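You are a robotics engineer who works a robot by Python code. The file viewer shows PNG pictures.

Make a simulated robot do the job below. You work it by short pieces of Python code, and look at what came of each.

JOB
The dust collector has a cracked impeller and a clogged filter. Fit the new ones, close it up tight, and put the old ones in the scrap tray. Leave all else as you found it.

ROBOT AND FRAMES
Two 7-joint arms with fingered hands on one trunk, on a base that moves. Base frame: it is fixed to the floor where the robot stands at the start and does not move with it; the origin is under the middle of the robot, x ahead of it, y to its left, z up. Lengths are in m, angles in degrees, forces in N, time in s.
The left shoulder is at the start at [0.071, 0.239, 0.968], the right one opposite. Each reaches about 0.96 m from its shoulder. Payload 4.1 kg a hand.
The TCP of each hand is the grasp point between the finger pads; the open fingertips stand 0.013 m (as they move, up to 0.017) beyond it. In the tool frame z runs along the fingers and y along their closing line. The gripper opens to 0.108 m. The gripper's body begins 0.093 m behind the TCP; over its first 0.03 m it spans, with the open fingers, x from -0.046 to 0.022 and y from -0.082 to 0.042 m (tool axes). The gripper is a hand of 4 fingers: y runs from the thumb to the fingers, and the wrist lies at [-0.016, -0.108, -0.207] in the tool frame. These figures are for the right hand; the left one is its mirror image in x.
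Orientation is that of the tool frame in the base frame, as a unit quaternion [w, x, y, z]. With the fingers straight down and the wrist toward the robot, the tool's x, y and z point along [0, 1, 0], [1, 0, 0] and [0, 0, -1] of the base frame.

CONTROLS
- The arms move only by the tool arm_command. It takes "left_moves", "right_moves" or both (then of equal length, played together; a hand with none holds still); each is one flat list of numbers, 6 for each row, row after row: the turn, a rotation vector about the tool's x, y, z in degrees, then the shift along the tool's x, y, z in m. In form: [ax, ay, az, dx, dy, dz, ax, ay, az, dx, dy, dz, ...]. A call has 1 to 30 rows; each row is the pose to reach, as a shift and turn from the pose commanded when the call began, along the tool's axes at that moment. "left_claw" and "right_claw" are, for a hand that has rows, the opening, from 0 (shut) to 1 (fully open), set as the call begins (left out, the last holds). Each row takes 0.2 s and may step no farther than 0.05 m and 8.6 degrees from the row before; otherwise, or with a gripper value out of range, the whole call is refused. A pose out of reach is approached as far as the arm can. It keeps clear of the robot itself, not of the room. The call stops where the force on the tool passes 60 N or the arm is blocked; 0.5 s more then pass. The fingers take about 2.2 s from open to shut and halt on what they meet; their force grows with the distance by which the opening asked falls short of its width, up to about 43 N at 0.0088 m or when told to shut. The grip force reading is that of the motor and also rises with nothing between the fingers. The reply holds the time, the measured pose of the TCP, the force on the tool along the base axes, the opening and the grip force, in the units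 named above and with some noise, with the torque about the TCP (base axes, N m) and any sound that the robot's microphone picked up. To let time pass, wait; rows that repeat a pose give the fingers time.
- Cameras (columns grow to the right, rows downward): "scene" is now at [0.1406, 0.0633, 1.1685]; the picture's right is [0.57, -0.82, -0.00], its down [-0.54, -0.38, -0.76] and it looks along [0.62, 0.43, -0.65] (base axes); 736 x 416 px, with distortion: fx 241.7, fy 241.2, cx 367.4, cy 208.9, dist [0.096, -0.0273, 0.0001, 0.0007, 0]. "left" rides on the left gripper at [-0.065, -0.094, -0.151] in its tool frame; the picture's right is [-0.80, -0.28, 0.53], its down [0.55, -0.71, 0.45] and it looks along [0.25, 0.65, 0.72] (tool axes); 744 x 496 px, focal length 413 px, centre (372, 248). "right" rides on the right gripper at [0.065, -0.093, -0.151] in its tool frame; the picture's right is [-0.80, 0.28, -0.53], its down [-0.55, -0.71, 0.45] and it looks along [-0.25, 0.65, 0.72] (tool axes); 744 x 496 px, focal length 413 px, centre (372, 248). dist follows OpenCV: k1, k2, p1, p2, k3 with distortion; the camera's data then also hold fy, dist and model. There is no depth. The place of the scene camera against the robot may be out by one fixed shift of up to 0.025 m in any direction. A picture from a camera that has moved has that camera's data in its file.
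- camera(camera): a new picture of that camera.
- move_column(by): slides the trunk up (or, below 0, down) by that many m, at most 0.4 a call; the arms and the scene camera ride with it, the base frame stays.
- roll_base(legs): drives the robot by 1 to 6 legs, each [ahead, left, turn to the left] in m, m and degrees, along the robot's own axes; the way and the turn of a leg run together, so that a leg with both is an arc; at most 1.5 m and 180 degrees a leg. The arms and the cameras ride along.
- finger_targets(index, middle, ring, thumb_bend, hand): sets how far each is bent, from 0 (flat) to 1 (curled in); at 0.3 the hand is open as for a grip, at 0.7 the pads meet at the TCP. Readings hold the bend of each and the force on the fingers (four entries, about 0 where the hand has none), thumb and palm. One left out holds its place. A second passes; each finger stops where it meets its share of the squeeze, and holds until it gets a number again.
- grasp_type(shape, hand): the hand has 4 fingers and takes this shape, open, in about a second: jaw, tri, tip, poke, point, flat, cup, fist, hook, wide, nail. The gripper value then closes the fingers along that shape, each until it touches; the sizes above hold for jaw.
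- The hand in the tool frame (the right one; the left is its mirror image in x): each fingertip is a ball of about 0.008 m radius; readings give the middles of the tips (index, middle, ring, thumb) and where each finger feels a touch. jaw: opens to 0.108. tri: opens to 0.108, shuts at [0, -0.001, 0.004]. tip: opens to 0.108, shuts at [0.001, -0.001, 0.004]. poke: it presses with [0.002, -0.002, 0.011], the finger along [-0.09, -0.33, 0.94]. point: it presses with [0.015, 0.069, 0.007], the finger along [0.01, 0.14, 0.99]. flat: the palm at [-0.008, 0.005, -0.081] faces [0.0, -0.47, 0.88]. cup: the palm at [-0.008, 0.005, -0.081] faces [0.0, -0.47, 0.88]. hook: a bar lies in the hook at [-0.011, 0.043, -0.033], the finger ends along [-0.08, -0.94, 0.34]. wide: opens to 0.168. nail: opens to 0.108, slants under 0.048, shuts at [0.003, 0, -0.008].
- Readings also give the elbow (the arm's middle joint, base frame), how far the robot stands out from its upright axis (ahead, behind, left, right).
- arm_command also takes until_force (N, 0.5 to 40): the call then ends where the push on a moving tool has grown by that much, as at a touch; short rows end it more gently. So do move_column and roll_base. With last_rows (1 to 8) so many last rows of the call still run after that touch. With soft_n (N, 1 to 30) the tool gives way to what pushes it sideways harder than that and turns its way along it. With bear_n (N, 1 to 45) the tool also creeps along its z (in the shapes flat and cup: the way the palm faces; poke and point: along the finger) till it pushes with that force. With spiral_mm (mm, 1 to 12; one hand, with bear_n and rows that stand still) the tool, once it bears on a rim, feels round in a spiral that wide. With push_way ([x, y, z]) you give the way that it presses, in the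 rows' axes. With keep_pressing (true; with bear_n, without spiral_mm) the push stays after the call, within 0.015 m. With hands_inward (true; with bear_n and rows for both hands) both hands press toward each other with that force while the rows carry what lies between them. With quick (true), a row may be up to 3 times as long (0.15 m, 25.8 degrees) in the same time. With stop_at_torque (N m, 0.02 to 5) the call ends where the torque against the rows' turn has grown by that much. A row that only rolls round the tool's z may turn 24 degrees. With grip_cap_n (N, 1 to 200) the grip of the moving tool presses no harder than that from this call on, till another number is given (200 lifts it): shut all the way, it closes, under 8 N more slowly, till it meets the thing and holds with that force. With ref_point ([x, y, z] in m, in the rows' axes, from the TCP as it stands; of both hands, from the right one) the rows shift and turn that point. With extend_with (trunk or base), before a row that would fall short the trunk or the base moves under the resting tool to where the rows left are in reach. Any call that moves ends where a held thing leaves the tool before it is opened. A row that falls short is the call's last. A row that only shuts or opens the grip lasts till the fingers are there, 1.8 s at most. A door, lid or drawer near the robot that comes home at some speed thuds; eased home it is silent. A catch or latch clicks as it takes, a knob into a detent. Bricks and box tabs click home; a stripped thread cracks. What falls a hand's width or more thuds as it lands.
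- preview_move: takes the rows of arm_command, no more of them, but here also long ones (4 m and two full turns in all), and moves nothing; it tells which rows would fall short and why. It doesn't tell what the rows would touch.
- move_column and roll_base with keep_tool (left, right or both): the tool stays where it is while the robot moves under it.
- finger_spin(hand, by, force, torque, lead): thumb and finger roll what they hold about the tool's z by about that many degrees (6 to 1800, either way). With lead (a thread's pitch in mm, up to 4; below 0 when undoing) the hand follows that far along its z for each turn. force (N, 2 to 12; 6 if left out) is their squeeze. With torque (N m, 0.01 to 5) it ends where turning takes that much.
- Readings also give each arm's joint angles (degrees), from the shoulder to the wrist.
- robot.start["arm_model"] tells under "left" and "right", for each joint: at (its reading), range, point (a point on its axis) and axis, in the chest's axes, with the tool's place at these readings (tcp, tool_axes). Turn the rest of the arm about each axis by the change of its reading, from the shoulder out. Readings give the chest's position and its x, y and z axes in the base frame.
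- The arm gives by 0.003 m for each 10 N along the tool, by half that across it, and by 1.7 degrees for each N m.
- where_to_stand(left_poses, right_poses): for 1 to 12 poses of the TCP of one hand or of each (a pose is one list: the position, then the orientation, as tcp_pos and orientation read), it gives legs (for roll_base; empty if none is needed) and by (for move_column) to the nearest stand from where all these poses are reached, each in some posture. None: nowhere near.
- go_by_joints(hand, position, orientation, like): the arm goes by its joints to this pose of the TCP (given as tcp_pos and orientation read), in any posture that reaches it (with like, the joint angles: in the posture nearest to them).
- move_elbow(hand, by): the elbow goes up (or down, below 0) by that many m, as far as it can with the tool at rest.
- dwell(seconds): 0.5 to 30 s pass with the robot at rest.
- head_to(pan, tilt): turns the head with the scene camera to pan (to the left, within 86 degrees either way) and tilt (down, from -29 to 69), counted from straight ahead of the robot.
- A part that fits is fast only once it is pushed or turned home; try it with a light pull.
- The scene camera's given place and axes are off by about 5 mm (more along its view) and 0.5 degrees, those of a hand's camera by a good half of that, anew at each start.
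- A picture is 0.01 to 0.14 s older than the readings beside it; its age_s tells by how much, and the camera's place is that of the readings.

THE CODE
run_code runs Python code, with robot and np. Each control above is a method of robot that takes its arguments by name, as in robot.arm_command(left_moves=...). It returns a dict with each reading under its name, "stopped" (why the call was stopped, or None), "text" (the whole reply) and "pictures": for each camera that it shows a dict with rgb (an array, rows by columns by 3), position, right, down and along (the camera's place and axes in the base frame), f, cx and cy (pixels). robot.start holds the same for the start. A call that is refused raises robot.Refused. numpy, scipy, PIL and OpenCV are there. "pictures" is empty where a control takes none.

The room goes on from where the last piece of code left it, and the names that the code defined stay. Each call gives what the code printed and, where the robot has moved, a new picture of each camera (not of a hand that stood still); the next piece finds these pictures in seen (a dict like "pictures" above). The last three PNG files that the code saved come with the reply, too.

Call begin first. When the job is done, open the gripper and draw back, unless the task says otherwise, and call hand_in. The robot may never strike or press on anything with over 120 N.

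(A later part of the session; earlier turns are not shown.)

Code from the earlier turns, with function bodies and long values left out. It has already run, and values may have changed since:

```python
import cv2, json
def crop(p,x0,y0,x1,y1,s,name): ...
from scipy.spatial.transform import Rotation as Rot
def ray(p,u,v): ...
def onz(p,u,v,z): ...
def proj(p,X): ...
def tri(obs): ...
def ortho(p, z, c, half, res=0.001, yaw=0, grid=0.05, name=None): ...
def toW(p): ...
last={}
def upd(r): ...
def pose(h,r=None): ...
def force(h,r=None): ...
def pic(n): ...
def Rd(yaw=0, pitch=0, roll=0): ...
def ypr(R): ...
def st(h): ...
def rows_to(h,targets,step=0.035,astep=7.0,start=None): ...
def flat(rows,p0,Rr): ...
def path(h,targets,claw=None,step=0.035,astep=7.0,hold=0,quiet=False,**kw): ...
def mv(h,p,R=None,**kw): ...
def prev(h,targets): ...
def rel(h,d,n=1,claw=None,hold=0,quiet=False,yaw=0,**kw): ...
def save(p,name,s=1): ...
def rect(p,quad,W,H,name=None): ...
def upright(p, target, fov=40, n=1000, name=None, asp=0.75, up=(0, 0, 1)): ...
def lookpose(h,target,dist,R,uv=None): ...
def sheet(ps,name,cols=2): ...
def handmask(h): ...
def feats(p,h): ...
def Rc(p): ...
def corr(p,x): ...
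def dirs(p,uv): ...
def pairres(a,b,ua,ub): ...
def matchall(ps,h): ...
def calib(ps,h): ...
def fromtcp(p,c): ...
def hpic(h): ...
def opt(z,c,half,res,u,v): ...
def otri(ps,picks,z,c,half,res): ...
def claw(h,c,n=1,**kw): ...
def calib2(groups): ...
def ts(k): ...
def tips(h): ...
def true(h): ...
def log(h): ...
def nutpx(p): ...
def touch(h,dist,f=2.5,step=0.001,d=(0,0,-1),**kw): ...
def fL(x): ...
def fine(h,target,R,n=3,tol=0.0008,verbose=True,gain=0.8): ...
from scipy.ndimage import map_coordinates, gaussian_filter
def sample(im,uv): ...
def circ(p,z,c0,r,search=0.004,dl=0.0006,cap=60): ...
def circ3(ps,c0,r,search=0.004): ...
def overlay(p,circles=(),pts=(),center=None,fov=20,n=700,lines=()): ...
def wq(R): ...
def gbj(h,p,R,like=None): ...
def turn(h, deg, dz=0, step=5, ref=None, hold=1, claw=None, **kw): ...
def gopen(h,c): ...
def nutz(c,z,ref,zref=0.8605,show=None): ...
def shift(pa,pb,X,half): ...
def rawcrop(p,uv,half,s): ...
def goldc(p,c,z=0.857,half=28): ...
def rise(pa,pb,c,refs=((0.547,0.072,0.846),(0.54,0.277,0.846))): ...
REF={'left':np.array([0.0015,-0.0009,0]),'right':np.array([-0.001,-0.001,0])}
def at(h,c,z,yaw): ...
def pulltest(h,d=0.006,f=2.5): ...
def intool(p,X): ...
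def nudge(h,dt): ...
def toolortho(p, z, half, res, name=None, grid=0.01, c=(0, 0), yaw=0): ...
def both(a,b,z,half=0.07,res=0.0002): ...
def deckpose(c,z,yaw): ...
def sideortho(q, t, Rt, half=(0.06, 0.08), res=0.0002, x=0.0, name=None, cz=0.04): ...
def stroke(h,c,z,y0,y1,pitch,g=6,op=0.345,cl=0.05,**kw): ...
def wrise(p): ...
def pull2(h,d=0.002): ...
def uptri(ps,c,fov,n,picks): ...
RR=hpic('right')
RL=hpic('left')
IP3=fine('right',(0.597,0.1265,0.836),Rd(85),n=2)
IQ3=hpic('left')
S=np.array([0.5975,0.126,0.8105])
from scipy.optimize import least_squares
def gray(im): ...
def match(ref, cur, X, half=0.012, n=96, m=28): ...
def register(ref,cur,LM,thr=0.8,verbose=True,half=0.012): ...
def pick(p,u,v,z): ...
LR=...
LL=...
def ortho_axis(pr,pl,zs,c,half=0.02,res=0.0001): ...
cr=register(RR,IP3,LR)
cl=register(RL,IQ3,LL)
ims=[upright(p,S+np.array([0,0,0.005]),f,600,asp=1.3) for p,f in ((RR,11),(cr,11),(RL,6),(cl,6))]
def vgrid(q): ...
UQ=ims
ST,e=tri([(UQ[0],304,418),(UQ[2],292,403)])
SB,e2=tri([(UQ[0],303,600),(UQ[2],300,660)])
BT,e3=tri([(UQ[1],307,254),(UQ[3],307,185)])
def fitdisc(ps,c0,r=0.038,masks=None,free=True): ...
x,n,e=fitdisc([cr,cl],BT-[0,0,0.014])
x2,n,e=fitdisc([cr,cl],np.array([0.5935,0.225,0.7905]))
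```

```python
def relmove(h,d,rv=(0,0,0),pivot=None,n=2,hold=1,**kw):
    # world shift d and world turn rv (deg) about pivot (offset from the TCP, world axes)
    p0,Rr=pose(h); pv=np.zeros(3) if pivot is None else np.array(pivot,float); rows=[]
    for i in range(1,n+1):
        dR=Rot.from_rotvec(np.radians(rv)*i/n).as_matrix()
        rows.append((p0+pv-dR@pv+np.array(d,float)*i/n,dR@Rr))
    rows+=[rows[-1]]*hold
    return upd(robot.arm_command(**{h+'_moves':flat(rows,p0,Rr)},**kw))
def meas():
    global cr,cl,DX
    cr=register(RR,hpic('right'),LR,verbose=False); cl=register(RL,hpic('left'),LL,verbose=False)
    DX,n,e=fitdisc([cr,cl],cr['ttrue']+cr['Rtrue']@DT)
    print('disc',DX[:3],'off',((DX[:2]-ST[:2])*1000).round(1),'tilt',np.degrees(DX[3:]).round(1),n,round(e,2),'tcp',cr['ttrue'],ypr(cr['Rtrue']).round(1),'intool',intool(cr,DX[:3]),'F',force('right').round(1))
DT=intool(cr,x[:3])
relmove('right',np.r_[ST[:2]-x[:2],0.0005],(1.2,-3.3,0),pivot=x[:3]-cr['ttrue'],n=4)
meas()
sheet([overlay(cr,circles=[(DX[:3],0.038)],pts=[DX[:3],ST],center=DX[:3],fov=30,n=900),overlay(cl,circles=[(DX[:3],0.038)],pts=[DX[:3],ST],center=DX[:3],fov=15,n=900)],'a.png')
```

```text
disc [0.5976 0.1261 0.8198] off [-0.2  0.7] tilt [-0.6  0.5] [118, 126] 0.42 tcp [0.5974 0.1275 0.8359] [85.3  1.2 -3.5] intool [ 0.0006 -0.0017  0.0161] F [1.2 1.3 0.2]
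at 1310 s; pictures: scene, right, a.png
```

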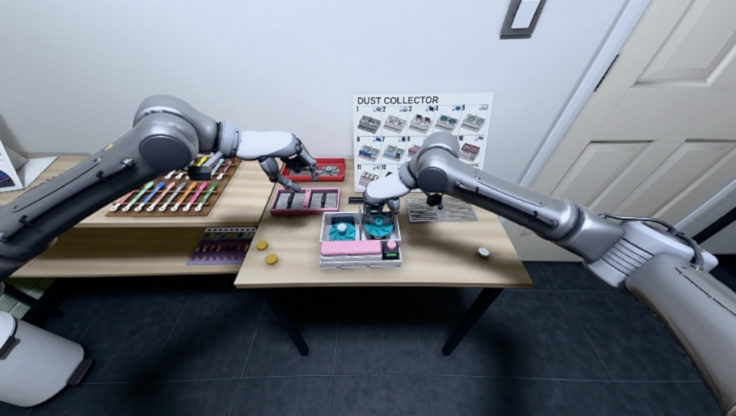

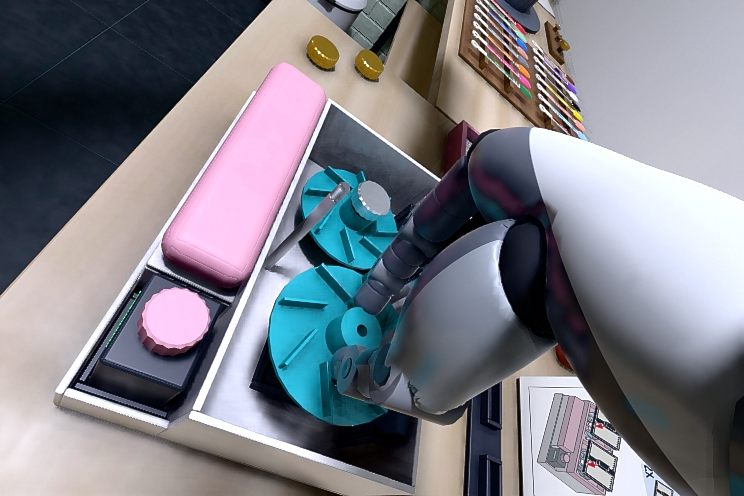

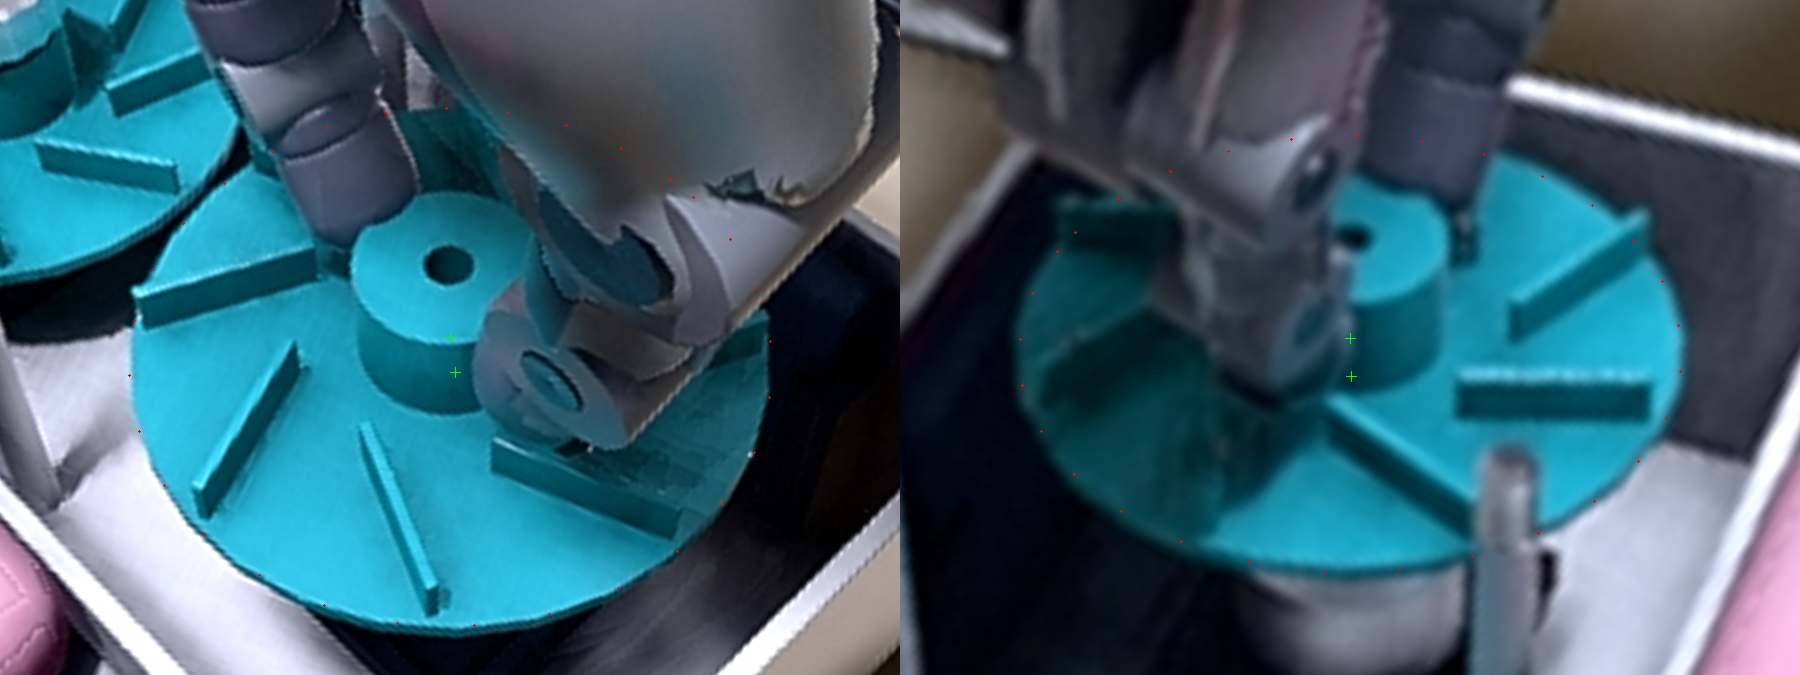

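```python
r=relmove('right',(0.0001,-0.0005,-0.004),n=4,until_force=1.8); print(r['stopped']); meas()
if not r['stopped']:
    d=(ST[:2]-DX[:2])*0.7
    r=relmove('right',(d[0],d[1],-0.005),n=8,until_force=1.8); print(r['stopped']); meas()
print(last['right_touch'],last['right_finger forces'])
sheet([overlay(cr,circles=[(DX[:3],0.038)],pts=[DX[:3],ST],center=DX[:3],fov=30,n=900),overlay(cl,circles=[(DX[:3],0.038)],pts=[DX[:3],ST],center=DX[:3],fov=15,n=900)],'a.png')
```

```text
None
disc [0.5977 0.1259 0.8155] off [-0.2  0.5] tilt [-0.6  0.5] [127, 127] 0.4 tcp [0.5976 0.1273 0.8315] [85.3  1.2 -3.3] intool [ 0.0007 -0.0017  0.0159] F [0.3 0.2 0.2]
None
disc [0.5981 0.1254 0.8106] off [0.2 0. ] tilt [-1. -0.] [123, 127] 0.41 tcp [0.5977 0.1266 0.8266] [85.3  1.2 -3.4] intool [ 0.0005 -0.0015  0.0161] F [-1.2 -0.5  0.1]
[[0.0018, 0.0113, 0.005], None, None, [-0.0013, -0.014, 0.0041]] [3.0, 0.0, 0.1, 0.1, 3.3, 0.0]
at 1313 s; pictures: scene, right, a.png
```

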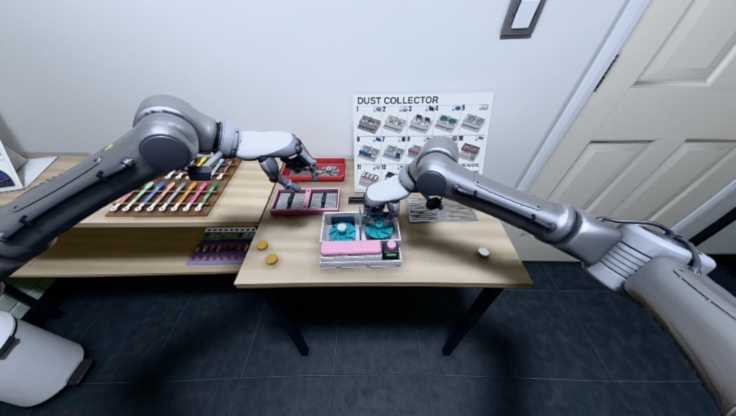

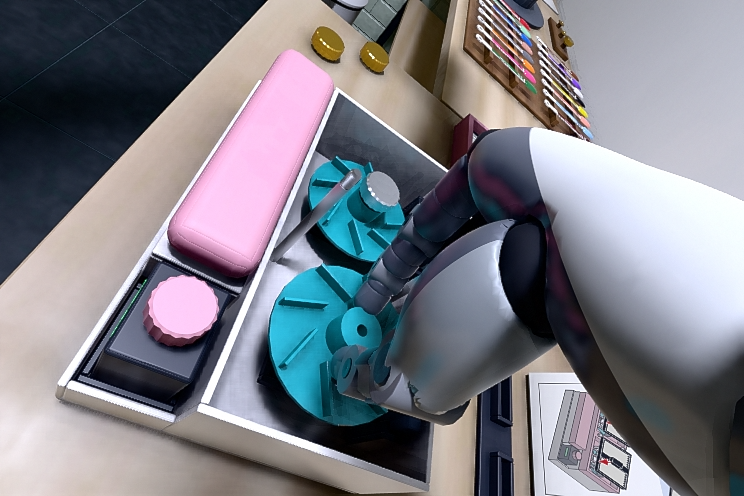

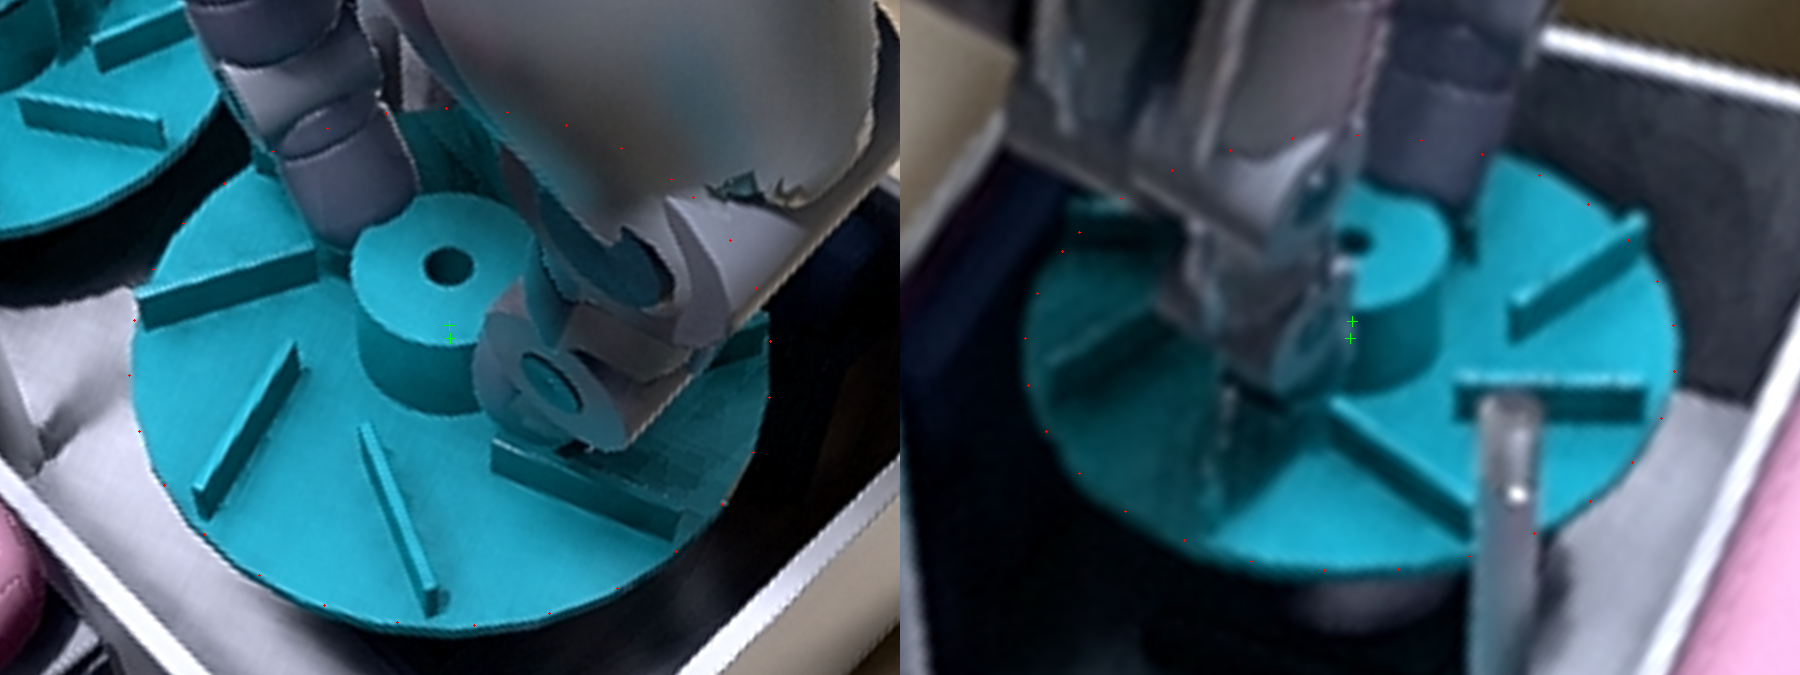

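```python
for k in range(4):
    d=(np.array([0.5977,0.1254])-DX[:2])*0.6
    dz=min(0.007,DX[2]-0.7875)
    r=relmove('right',(d[0],d[1],-dz),n=9,until_force=1.8); print(r['stopped']); meas()
    if r['stopped'] or DX[2]<0.7905: break
print(last['right_touch'],last['right_finger forces'])
sheet([overlay(cr,circles=[(DX[:3],0.038)],pts=[DX[:3],ST],center=DX[:3],fov=30,n=900),overlay(cl,circles=[(DX[:3],0.038)],pts=[DX[:3],ST],center=DX[:3],fov=15,n=900)],'a.png')
```

```text
None
disc [0.5977 0.1254 0.804 ] off [-0.2 -0. ] tilt [-1.5 -0.3] [122, 124] 0.4 tcp [0.5975 0.1267 0.8199] [85.3  1.2 -3.5] intool [ 0.0007 -0.0017  0.0159] F [-0.4 -0.1 -0.1]
None
disc [0.5977 0.1257 0.797 ] off [-0.1  0.3] tilt [-1.4  0. ] [123, 107] 0.25 tcp [0.5975 0.127  0.8134] [85.4  1.2 -3.7] intool [ 0.0007 -0.0016  0.0164] F [-0.8  0.8  0.3]
stopped in row 10 (right hand): the force on the tool changed by as much as was asked; the commanded pose now lies on the row's line, as far along as the tool got
disc [0.5975 0.1252 0.7909] off [-0.4 -0.2] tilt [-1.5 -0.3] [121, 105] 0.21 tcp [0.5973 0.1266 0.8072] [85.4  1.1 -3.7] intool [ 0.0007 -0.0017  0.0162] F [-1.4 -0.   0.2]
[[0.0015, 0.0114, 0.0049], None, None, [-0.0016, -0.0139, 0.0042]] [3.0, 0.1, 0.0, 0.1, 3.7, 0.0]
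at 1320 s; pictures: scene, right, a.png
```

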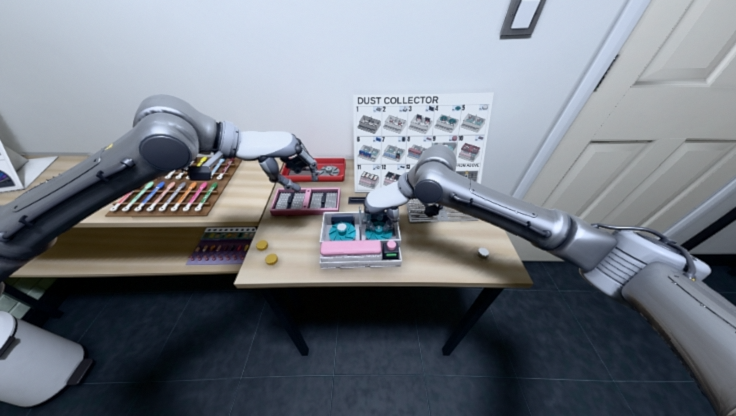

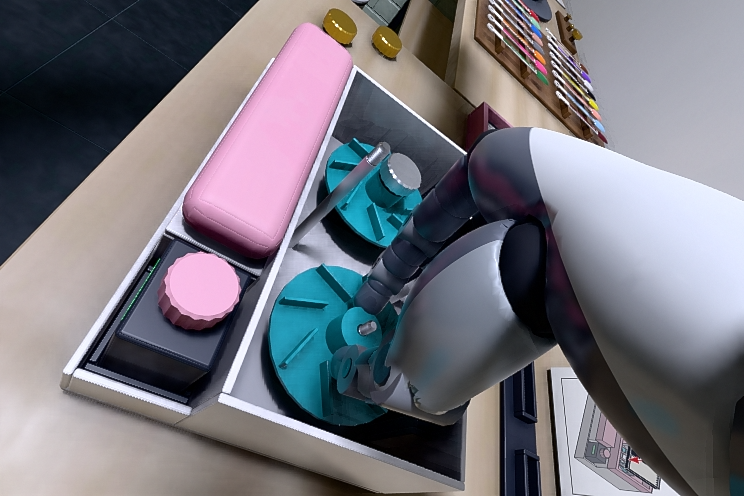

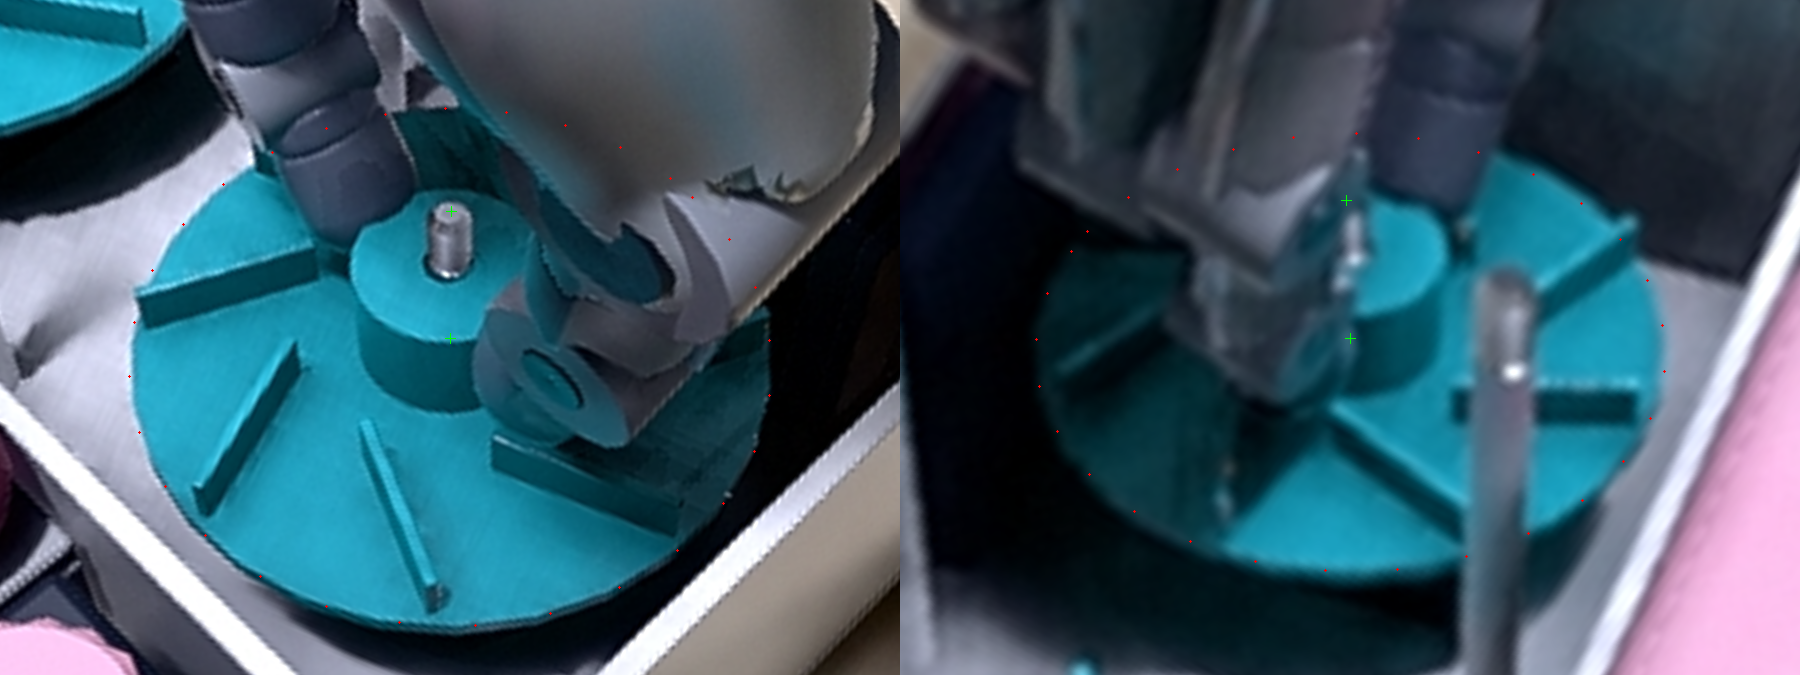

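```python
r=relmove('right',(0,0,-0.002),n=4,until_force=2.5); print(r['stopped']); meas()
claw('right',0.25,n=3)
gopen('right',0.27); st('right'); print(last['right_touch'])
relmove('right',(0,0,0.012),n=6)
relmove('right',(0,0,0.02),n=4)
PR1=fine('right',(0.597,0.1255,0.8345),Rd(85),n=2)
cr=register(RR,PR1,LR); cl=register(RL,hpic('left'),LL)
DX,n,e=fitdisc([cr,cl],np.array([0.5977,0.1254,0.790])); print(DX[:3],np.degrees(DX[3:]),n,e)
x2,n,e=fitdisc([cr,cl],np.array([0.5935,0.225,0.7905])); print('left impeller',x2[:3],np.degrees(x2[3:]),n,e)
RR2,RL2=cr,cl
sheet([overlay(cr,pts=[ST],center=DX[:3],fov=30,n=900),overlay(cl,pts=[ST],center=DX[:3],fov=15,n=900)],'a.png')
```

```text
stopped in row 5 (right hand): the force on the tool changed by as much as was asked; the commanded pose now lies on the row's line, as far along as the tool got
disc [0.5976 0.1248 0.7911] off [-0.3 -0.5] tilt [-1.1 -0.6] [114, 113] 0.21 tcp [0.5973 0.1266 0.8068] [85.4  1.1 -3.6] intool [ 0.0006 -0.002   0.0156] F [-0.3  0.5  0.3]
right t 1323.7 p [0.5989 0.1266 0.8054] ypr [85.1  1.  -3. ] F [ 0.1 -0.7 -0.5] T [-0.01  0.05  0.  ] w 0.0316 gf 14.5 ff [0.1, 0.0, 0.0, 0.1, 0.1, 0.0] stop None
[[-0.0015, 0.0198, 0.0099], None, None, [0.0019, -0.0236, 0.009]]
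right true [0.5972 0.1255 0.8343] err mm [-0.2 -0.   0.2] ypr [85.1  0.3  0.1] F [ 0.2 -0.6 -0.5] it 1
reg n 12 dp [ 0.6  0.8 -0.4] dr [-0.1  -0.03  0.  ] res [0.1, 0.0, 0.1, 0.0, 0.2, 0.1, 0.1, 0.1, 0.1, 0.1, 0.1, 0.0]
reg n 13 dp [-0.3  1.2  0.8] dr [-0.07  0.   -0.1 ] res [0.1, 0.1, 0.1, 0.1, 0.0, 0.2, 0.0, 0.1, 0.1, 0.1, 0.1, 0.2, 0.1]
[0.5973 0.1252 0.7907] [-1.4446 -0.0243] [138, 119] 0.20521768168518112
left impeller [0.5933 0.2258 0.79  ] [ 0.2101 -1.1473] [110, 166] 0.23860632310394522
at 1327 s; pictures: scene, right, a.png
```

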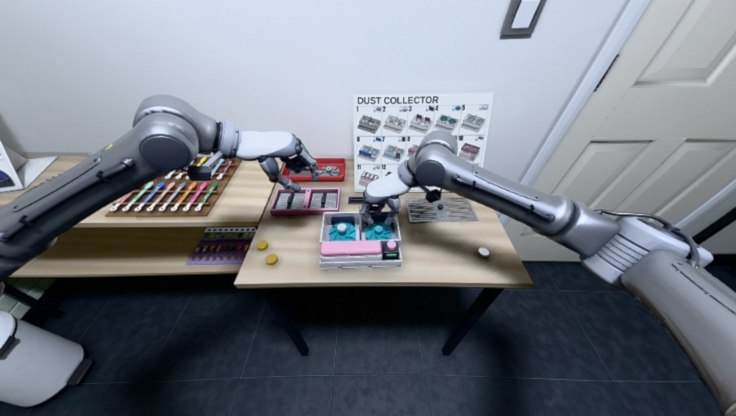

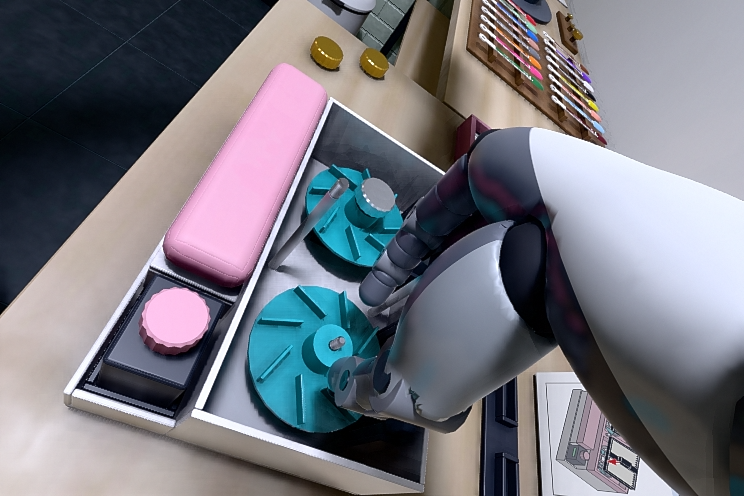

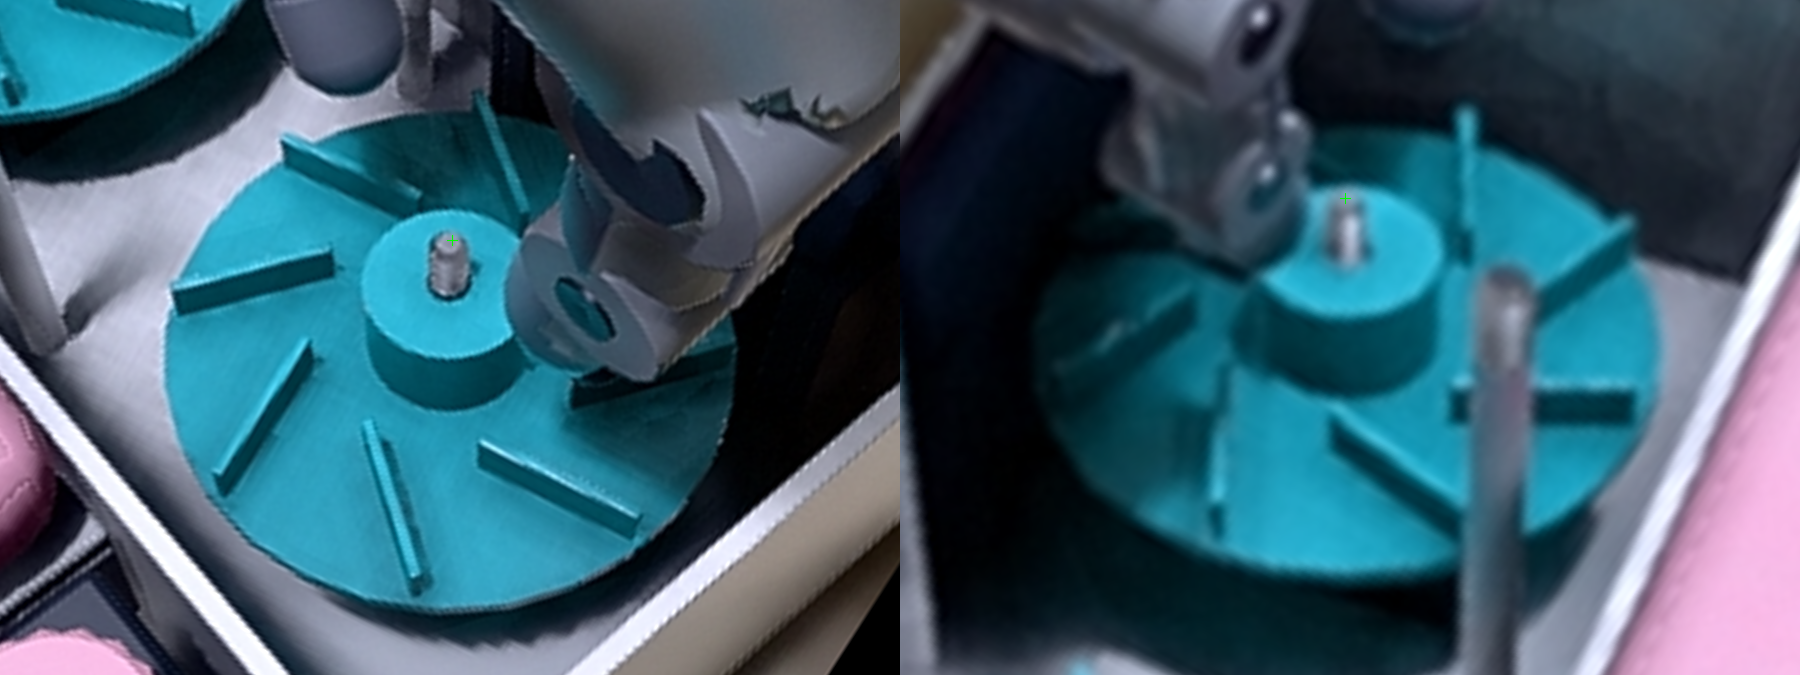

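```python
path('right',[((0.597,0.1255,0.90),Rd(85)),((0.56,-0.05,0.90),Rd(70)),((0.550,-0.151,0.85),Rd(60))],step=0.025,astep=5)
gopen('right',0.33)
WA=hpic('right'); c,s=circ(WA,0.771,(0.55,-0.151),0.0118,0.01); print(c,s)
WB=fine('right',np.r_[c[:2],0.80],Rd(60),n=2); c2,s=circ(WB,0.771,c,0.0118,0.005); print(c2,s)
print(last['right_joint angles'])
save(np.hstack([ortho(WA,0.771,c,0.03,0.0001,grid=0.01),ortho(WB,0.771,c2,0.03,0.0001,grid=0.01)]),'a.png')
```

```text
right t 1331.2 p [ 0.5494 -0.1523  0.8519] ypr [60.  -0.5 -0.1] F [-0.3 -0.1 -0.6] T [-0.04 -0.06 -0.02] w 0.0293 gf 0.0 ff [0.0, 0.0, 0.0, 0.1, 0.0, 0.2] stop None
[ 0.5491 -0.1503  0.771 ] 10.835570705502068
right true [ 0.5492 -0.1501  0.8003] err mm [-0.1 -0.2 -0.3] ypr [60.  -0.1  0.1] F [-0.2 -0.2 -1.3] it 2
[ 0.5503 -0.1503  0.771 ] 8.089309582184159
[25.7, 68.8, -33.9, 119.4, 80.3, -55.7, -16.1]
at 1334 s; pictures: scene, right, a.png
```

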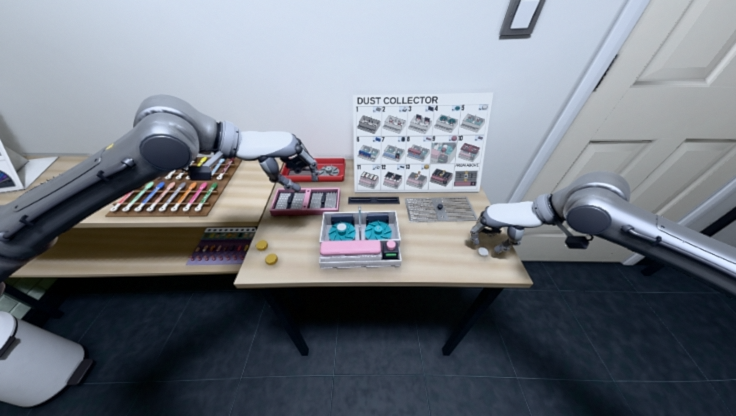

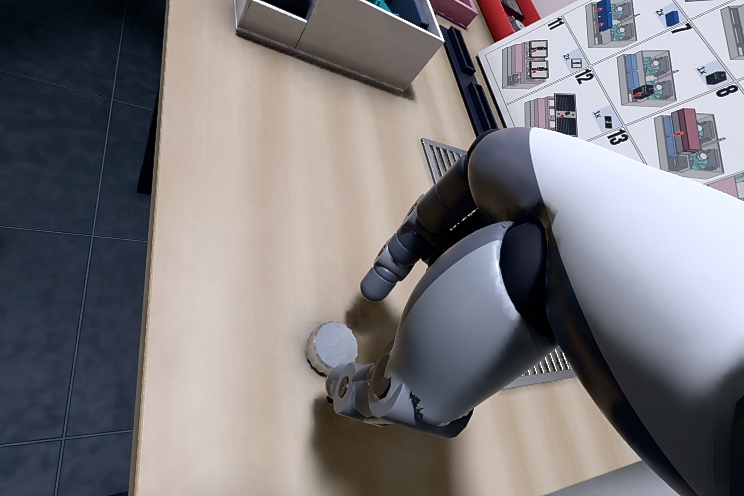

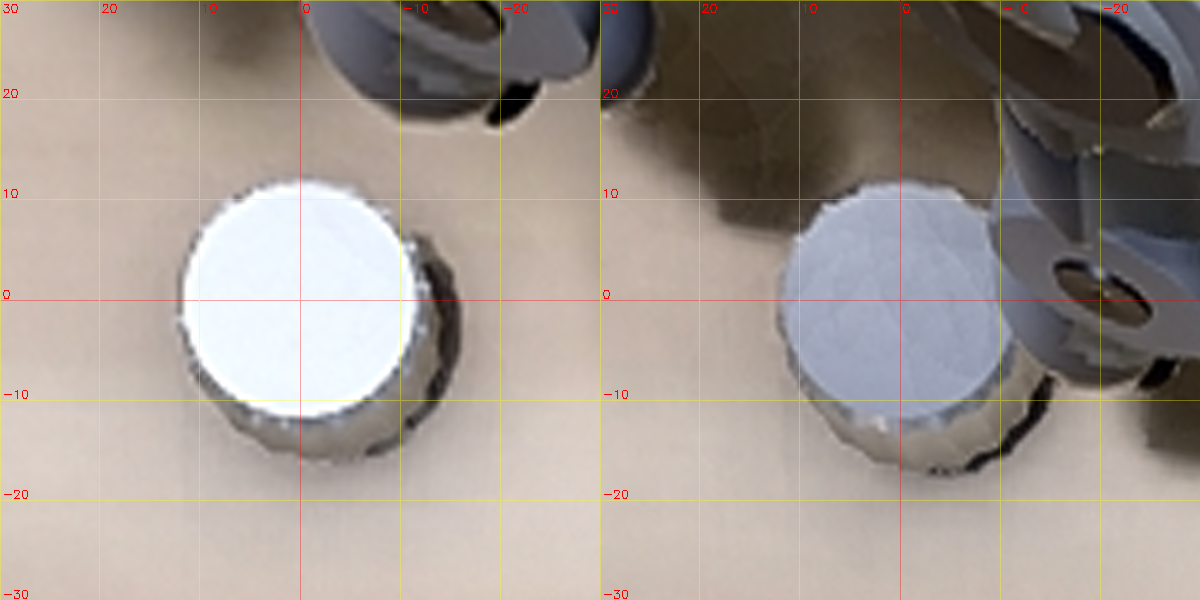

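```python
REF['right']=np.array([-0.0001,-0.0011,0])
gopen('right',0.30)
p=fine('right',*at('right',c2,0.786,60),n=2)
c3,s=circ(p,0.771,c2,0.0118,0.004); print(c3,intool(p,c3))
p=fine('right',*at('right',c3,0.779,60),n=2)
touch('right',0.010,f=2.0,step=0.0008)
a=hpic('right'); print(a['ttrue'],ypr(a['Rtrue'])); print(last['right_fingertips'], last.get('right_touch'))
c4,s=circ(a,0.771,c3,0.0118,0.004); print(c4,intool(a,c4))
save(np.hstack([toolortho(a,0.771-a['ttrue'][2],0.035,0.0001),upright(a,c4,20,700,asp=1)['rgb']]),'a.png')
```

```text
right true [ 0.5504 -0.1508  0.7863] err mm [ 0.4  1.5 -0.3] ypr [60.1 -0.   0.1] F [ 0.  -0.4 -0.7] it 2
[ 0.5502 -0.1507  0.771 ] [0.0002 0.     0.0153]
right true [ 0.5507 -0.1495  0.7795] err mm [-0.1 -0.2 -0.5] ypr [60.   0.   0.2] F [-0.3 -0.1  0.2] it 1
right t 1338.9 p [ 0.5521 -0.1499  0.7738] ypr [60.1  0.1  0. ] F [-0.3  0.7  1.5] T [-0.01 -0.03 -0.02] w 0.0316 gf 0.0 ff [0.6, 0.1, 0.1, 0.0, 0.1, 0.0] stop stopped in row 9 (right hand): the force on the tool changed by as much as was asked; the commanded pose now lies on the row's line, as far along as the tool got
[ 0.5511 -0.1502  0.773 ] [60.0511  0.0662  0.1231]
[[-0.0001, 0.0238, 0.0037], [-0.009, -0.0033, -0.051], [-0.0273, -0.0082, -0.0602], [-0.0021, -0.0253, 0.003]] [[0.0029, 0.0263, 0.0137], None, None, None]
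[ 0.5497 -0.1512  0.771 ] [ 0.0007 -0.0016  0.002 ]
at 1339 s; pictures: scene, right, a.png
```

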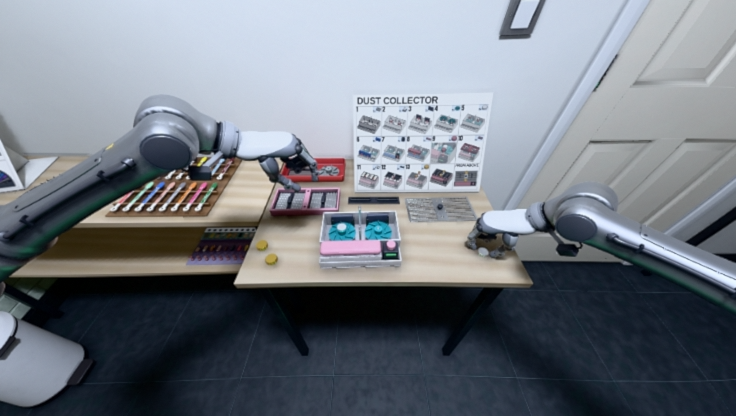

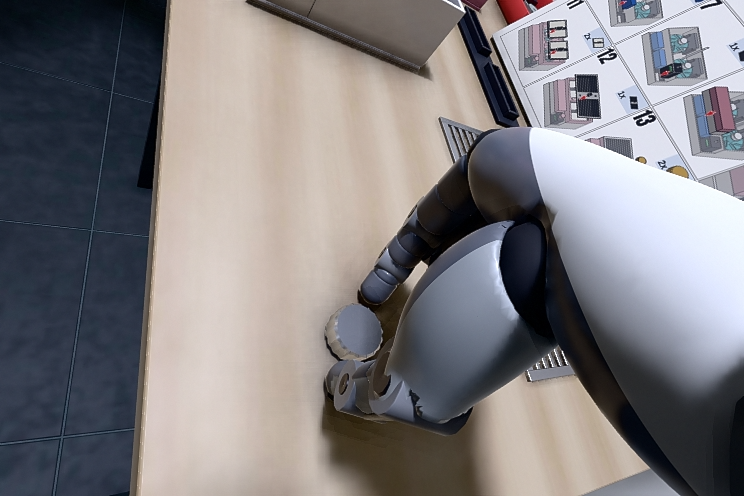

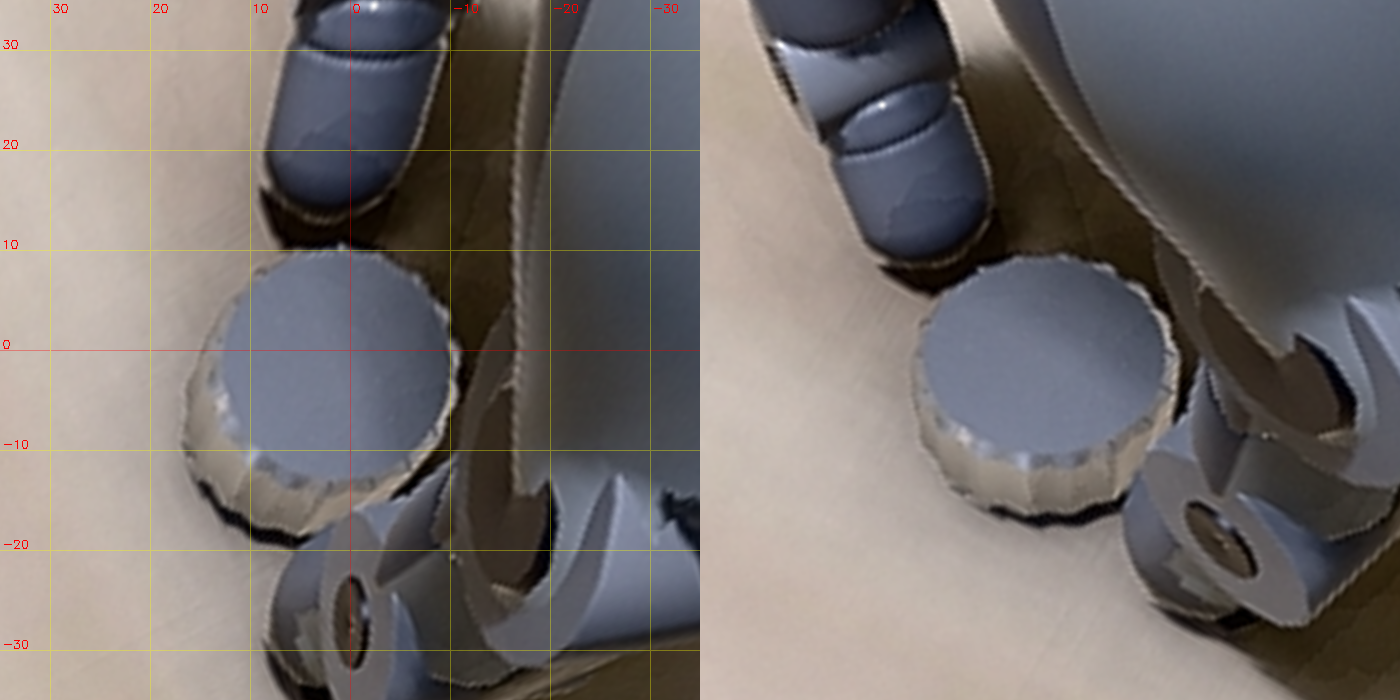

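```python
nudge('right',(0.0016,-0.0004,0))
claw('right',0.27,n=3,bear_n=3)
a=hpic('right'); st('right'); print(a['ttrue'],last['right_fingertips'], last.get('right_touch'))
r=claw('right',0.05,n=6,bear_n=3,grip_cap_n=5)
b=hpic('right'); st('right'); print(b['ttrue'],last['right_fingertips'], last.get('right_touch'))
save(np.hstack([toolortho(q,0.771-q['ttrue'][2],0.035,0.0001) for q in (a,b)]),'a.png')
```

```text
right t 1340.6 p [ 0.5516 -0.1485  0.7736] ypr [60.1  0.2  0.1] F [-0.  -0.1  1.6] T [0.02 0.   0.01] w 0.0282 gf 0.1 ff [0.9, 0.0, 0.1, 0.0, 0.9, 0.0] stop None
[ 0.5499 -0.149   0.7741] [[0.0003, 0.0223, 0.0041], [-0.009, -0.0033, -0.051], [-0.0273, -0.0082, -0.0602], [-0.0007, -0.0231, 0.0024]] [[0.0037, 0.0239, 0.0144], None, None, [0.0019, -0.0265, 0.0125]]
right t 1342.3 p [ 0.5513 -0.1491  0.7734] ypr [60.1 -0.1  0.1] F [-0.1 -0.8  4.1] T [-0.05  0.03  0.01] w 0.021 gf 5.5 ff [6.6, 0.1, 0.0, 0.0, 6.4, 0.1] stop None
[ 0.5517 -0.1498  0.7738] [[0.0004, 0.017, 0.0045], [-0.0084, -0.0029, -0.0611], [-0.027, -0.0064, -0.0682], [-0.0003, -0.0192, 0.0025]] [[0.0013, 0.0144, 0.0054], None, None, [0.0023, -0.0152, 0.0055]]
at 1342 s; pictures: scene, right, a.png
```

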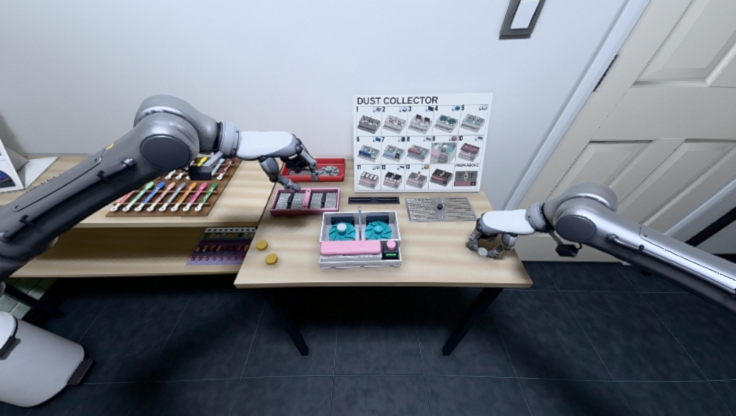

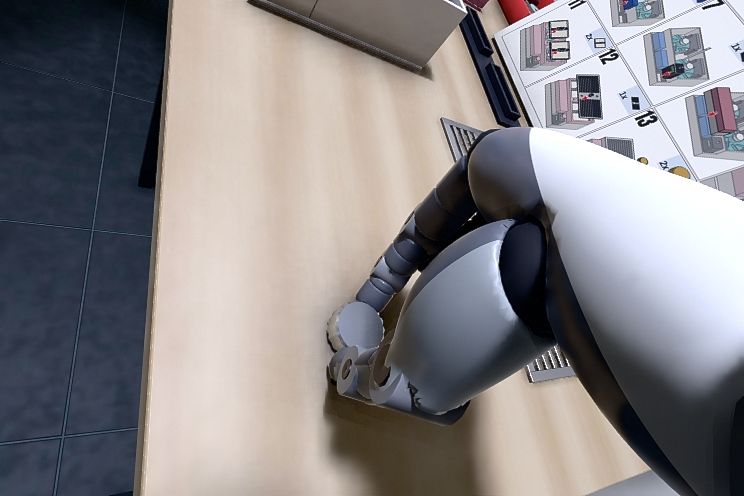

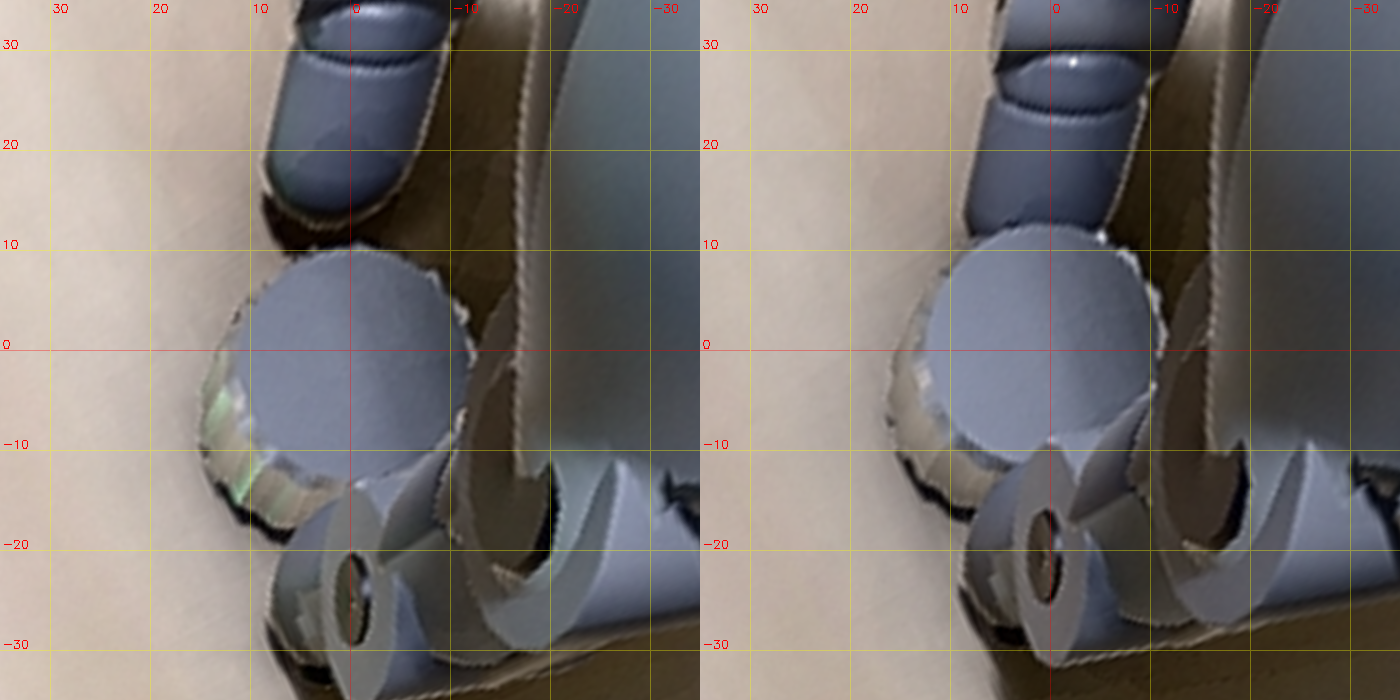

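```python
WN0=b
rel('right',(0,0,0.014),n=7,hold=2)
WN1=hpic('right'); print(WN1['ttrue'],last['right_fingertips'], last.get('right_touch'))
save(np.hstack([toolortho(q,-0.0025,0.035,0.0001) for q in (WN0,WN1)]),'a.png')
```

```text
right t 1344.2 p [ 0.5517 -0.148   0.7873] ypr [60.1 -0.1  0.1] F [ 0.3 -0.6 -0.3] T [-0.04  0.01  0.01] w 0.019 gf 2.9 ff [3.1, 0.0, 0.0, 0.0, 2.9, 0.0] stop None
[ 0.5503 -0.1487  0.7881] [[0.0001, 0.0178, 0.0043], [-0.0085, -0.0037, -0.0588], [-0.0273, -0.0065, -0.0668], [-0.0003, -0.0192, 0.0025]] [[0.0013, 0.0115, 0.0038], None, None, [0.0008, -0.012, 0.0039]]
at 1344 s; pictures: scene, right, a.png
```

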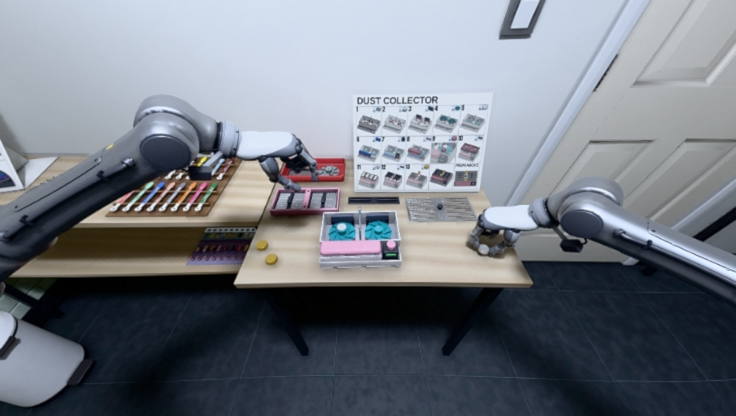

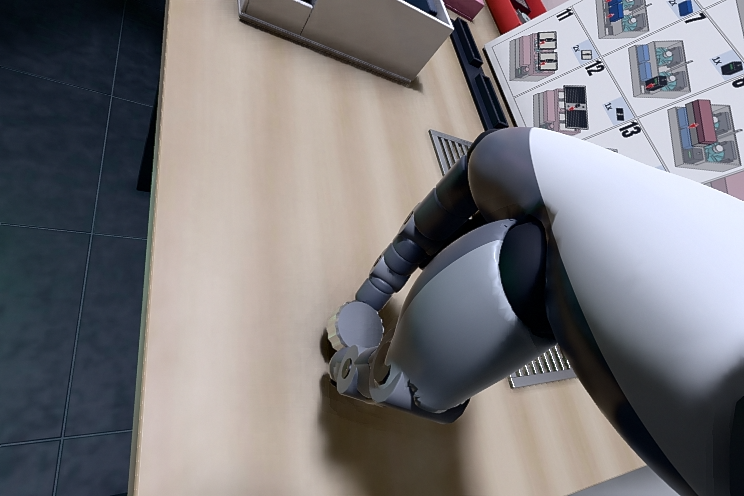

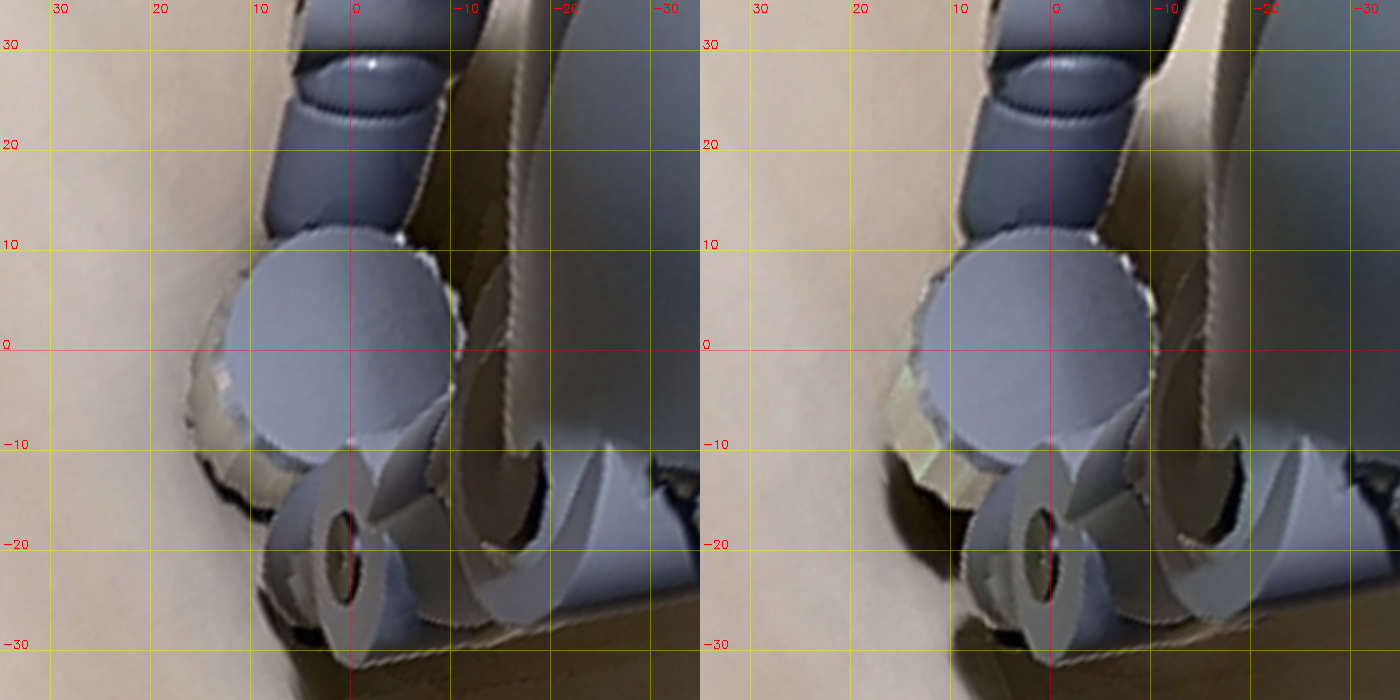

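```python
p,R=pose('right')
path('right',[(np.r_[p[:2],0.87],Rd(60)),((0.585,0.0,0.885),Rd(80)),((0.597,0.1255,0.885),Rd(85))],step=0.018,astep=4,hold=1)
fine('right',(0.597,0.1255,0.86),Rd(85),n=1)
a=fine('right',(0.598,0.1255,0.8345),Rd(85),n=2)
print(last['right_fingertips'], last.get('right_touch'))
cr=register(RR,a,LR); cl=register(RL,hpic('left'),LL)
UQ=[upright(p,ST+np.array([0,0,0.008]),f,800,asp=1.1) for p,f in ((cr,15),(cl,8))]
sheet(UQ,'a.png')
```

```text
right t 1349.2 p [0.5977 0.1244 0.8857] ypr [84.6  0.2 -0.4] F [-0.2  0.6 -0.2] T [-0.02 -0.02 -0.04] w 0.0189 gf 3.1 ff [3.0, 0.1, 0.1, 0.1, 3.0, 0.0] stop None
right true [0.5941 0.1274 0.861 ] err mm [ 2.9 -1.9 -1. ] ypr [85.2  0.3  0.2] F [ 0.1  0.4 -0.6] it 1
right true [0.5988 0.1246 0.8344] err mm [-0.8  0.9  0.1] ypr [85.1  0.1 -0.5] F [-0.4 -0.   0.8] it 2
[[0.0001, 0.0178, 0.0043], [-0.0085, -0.0037, -0.0588], [-0.0273, -0.0065, -0.0668], [-0.0003, -0.0192, 0.0025]] [[0.0014, 0.0114, 0.004], None, None, [0.001, -0.012, 0.0043]]
reg n 12 dp [-0.2  1.   0.2] dr [-0.12  0.08  0.09] res [0.1, 0.1, 0.2, 0.1, 0.3, 0.1, 0.1, 0.1, 0.1, 0.1, 0.1, 0.1]
reg n 12 dp [0.1 0.1 0.2] dr [ 0.03 -0.1  -0.07] res [0.0, 0.0, 0.1, 0.0, 0.0, 0.1, 0.0, 0.0, 0.0, 0.0, 0.1, 0.0]
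at 1352 s; pictures: scene, right, a.png
```

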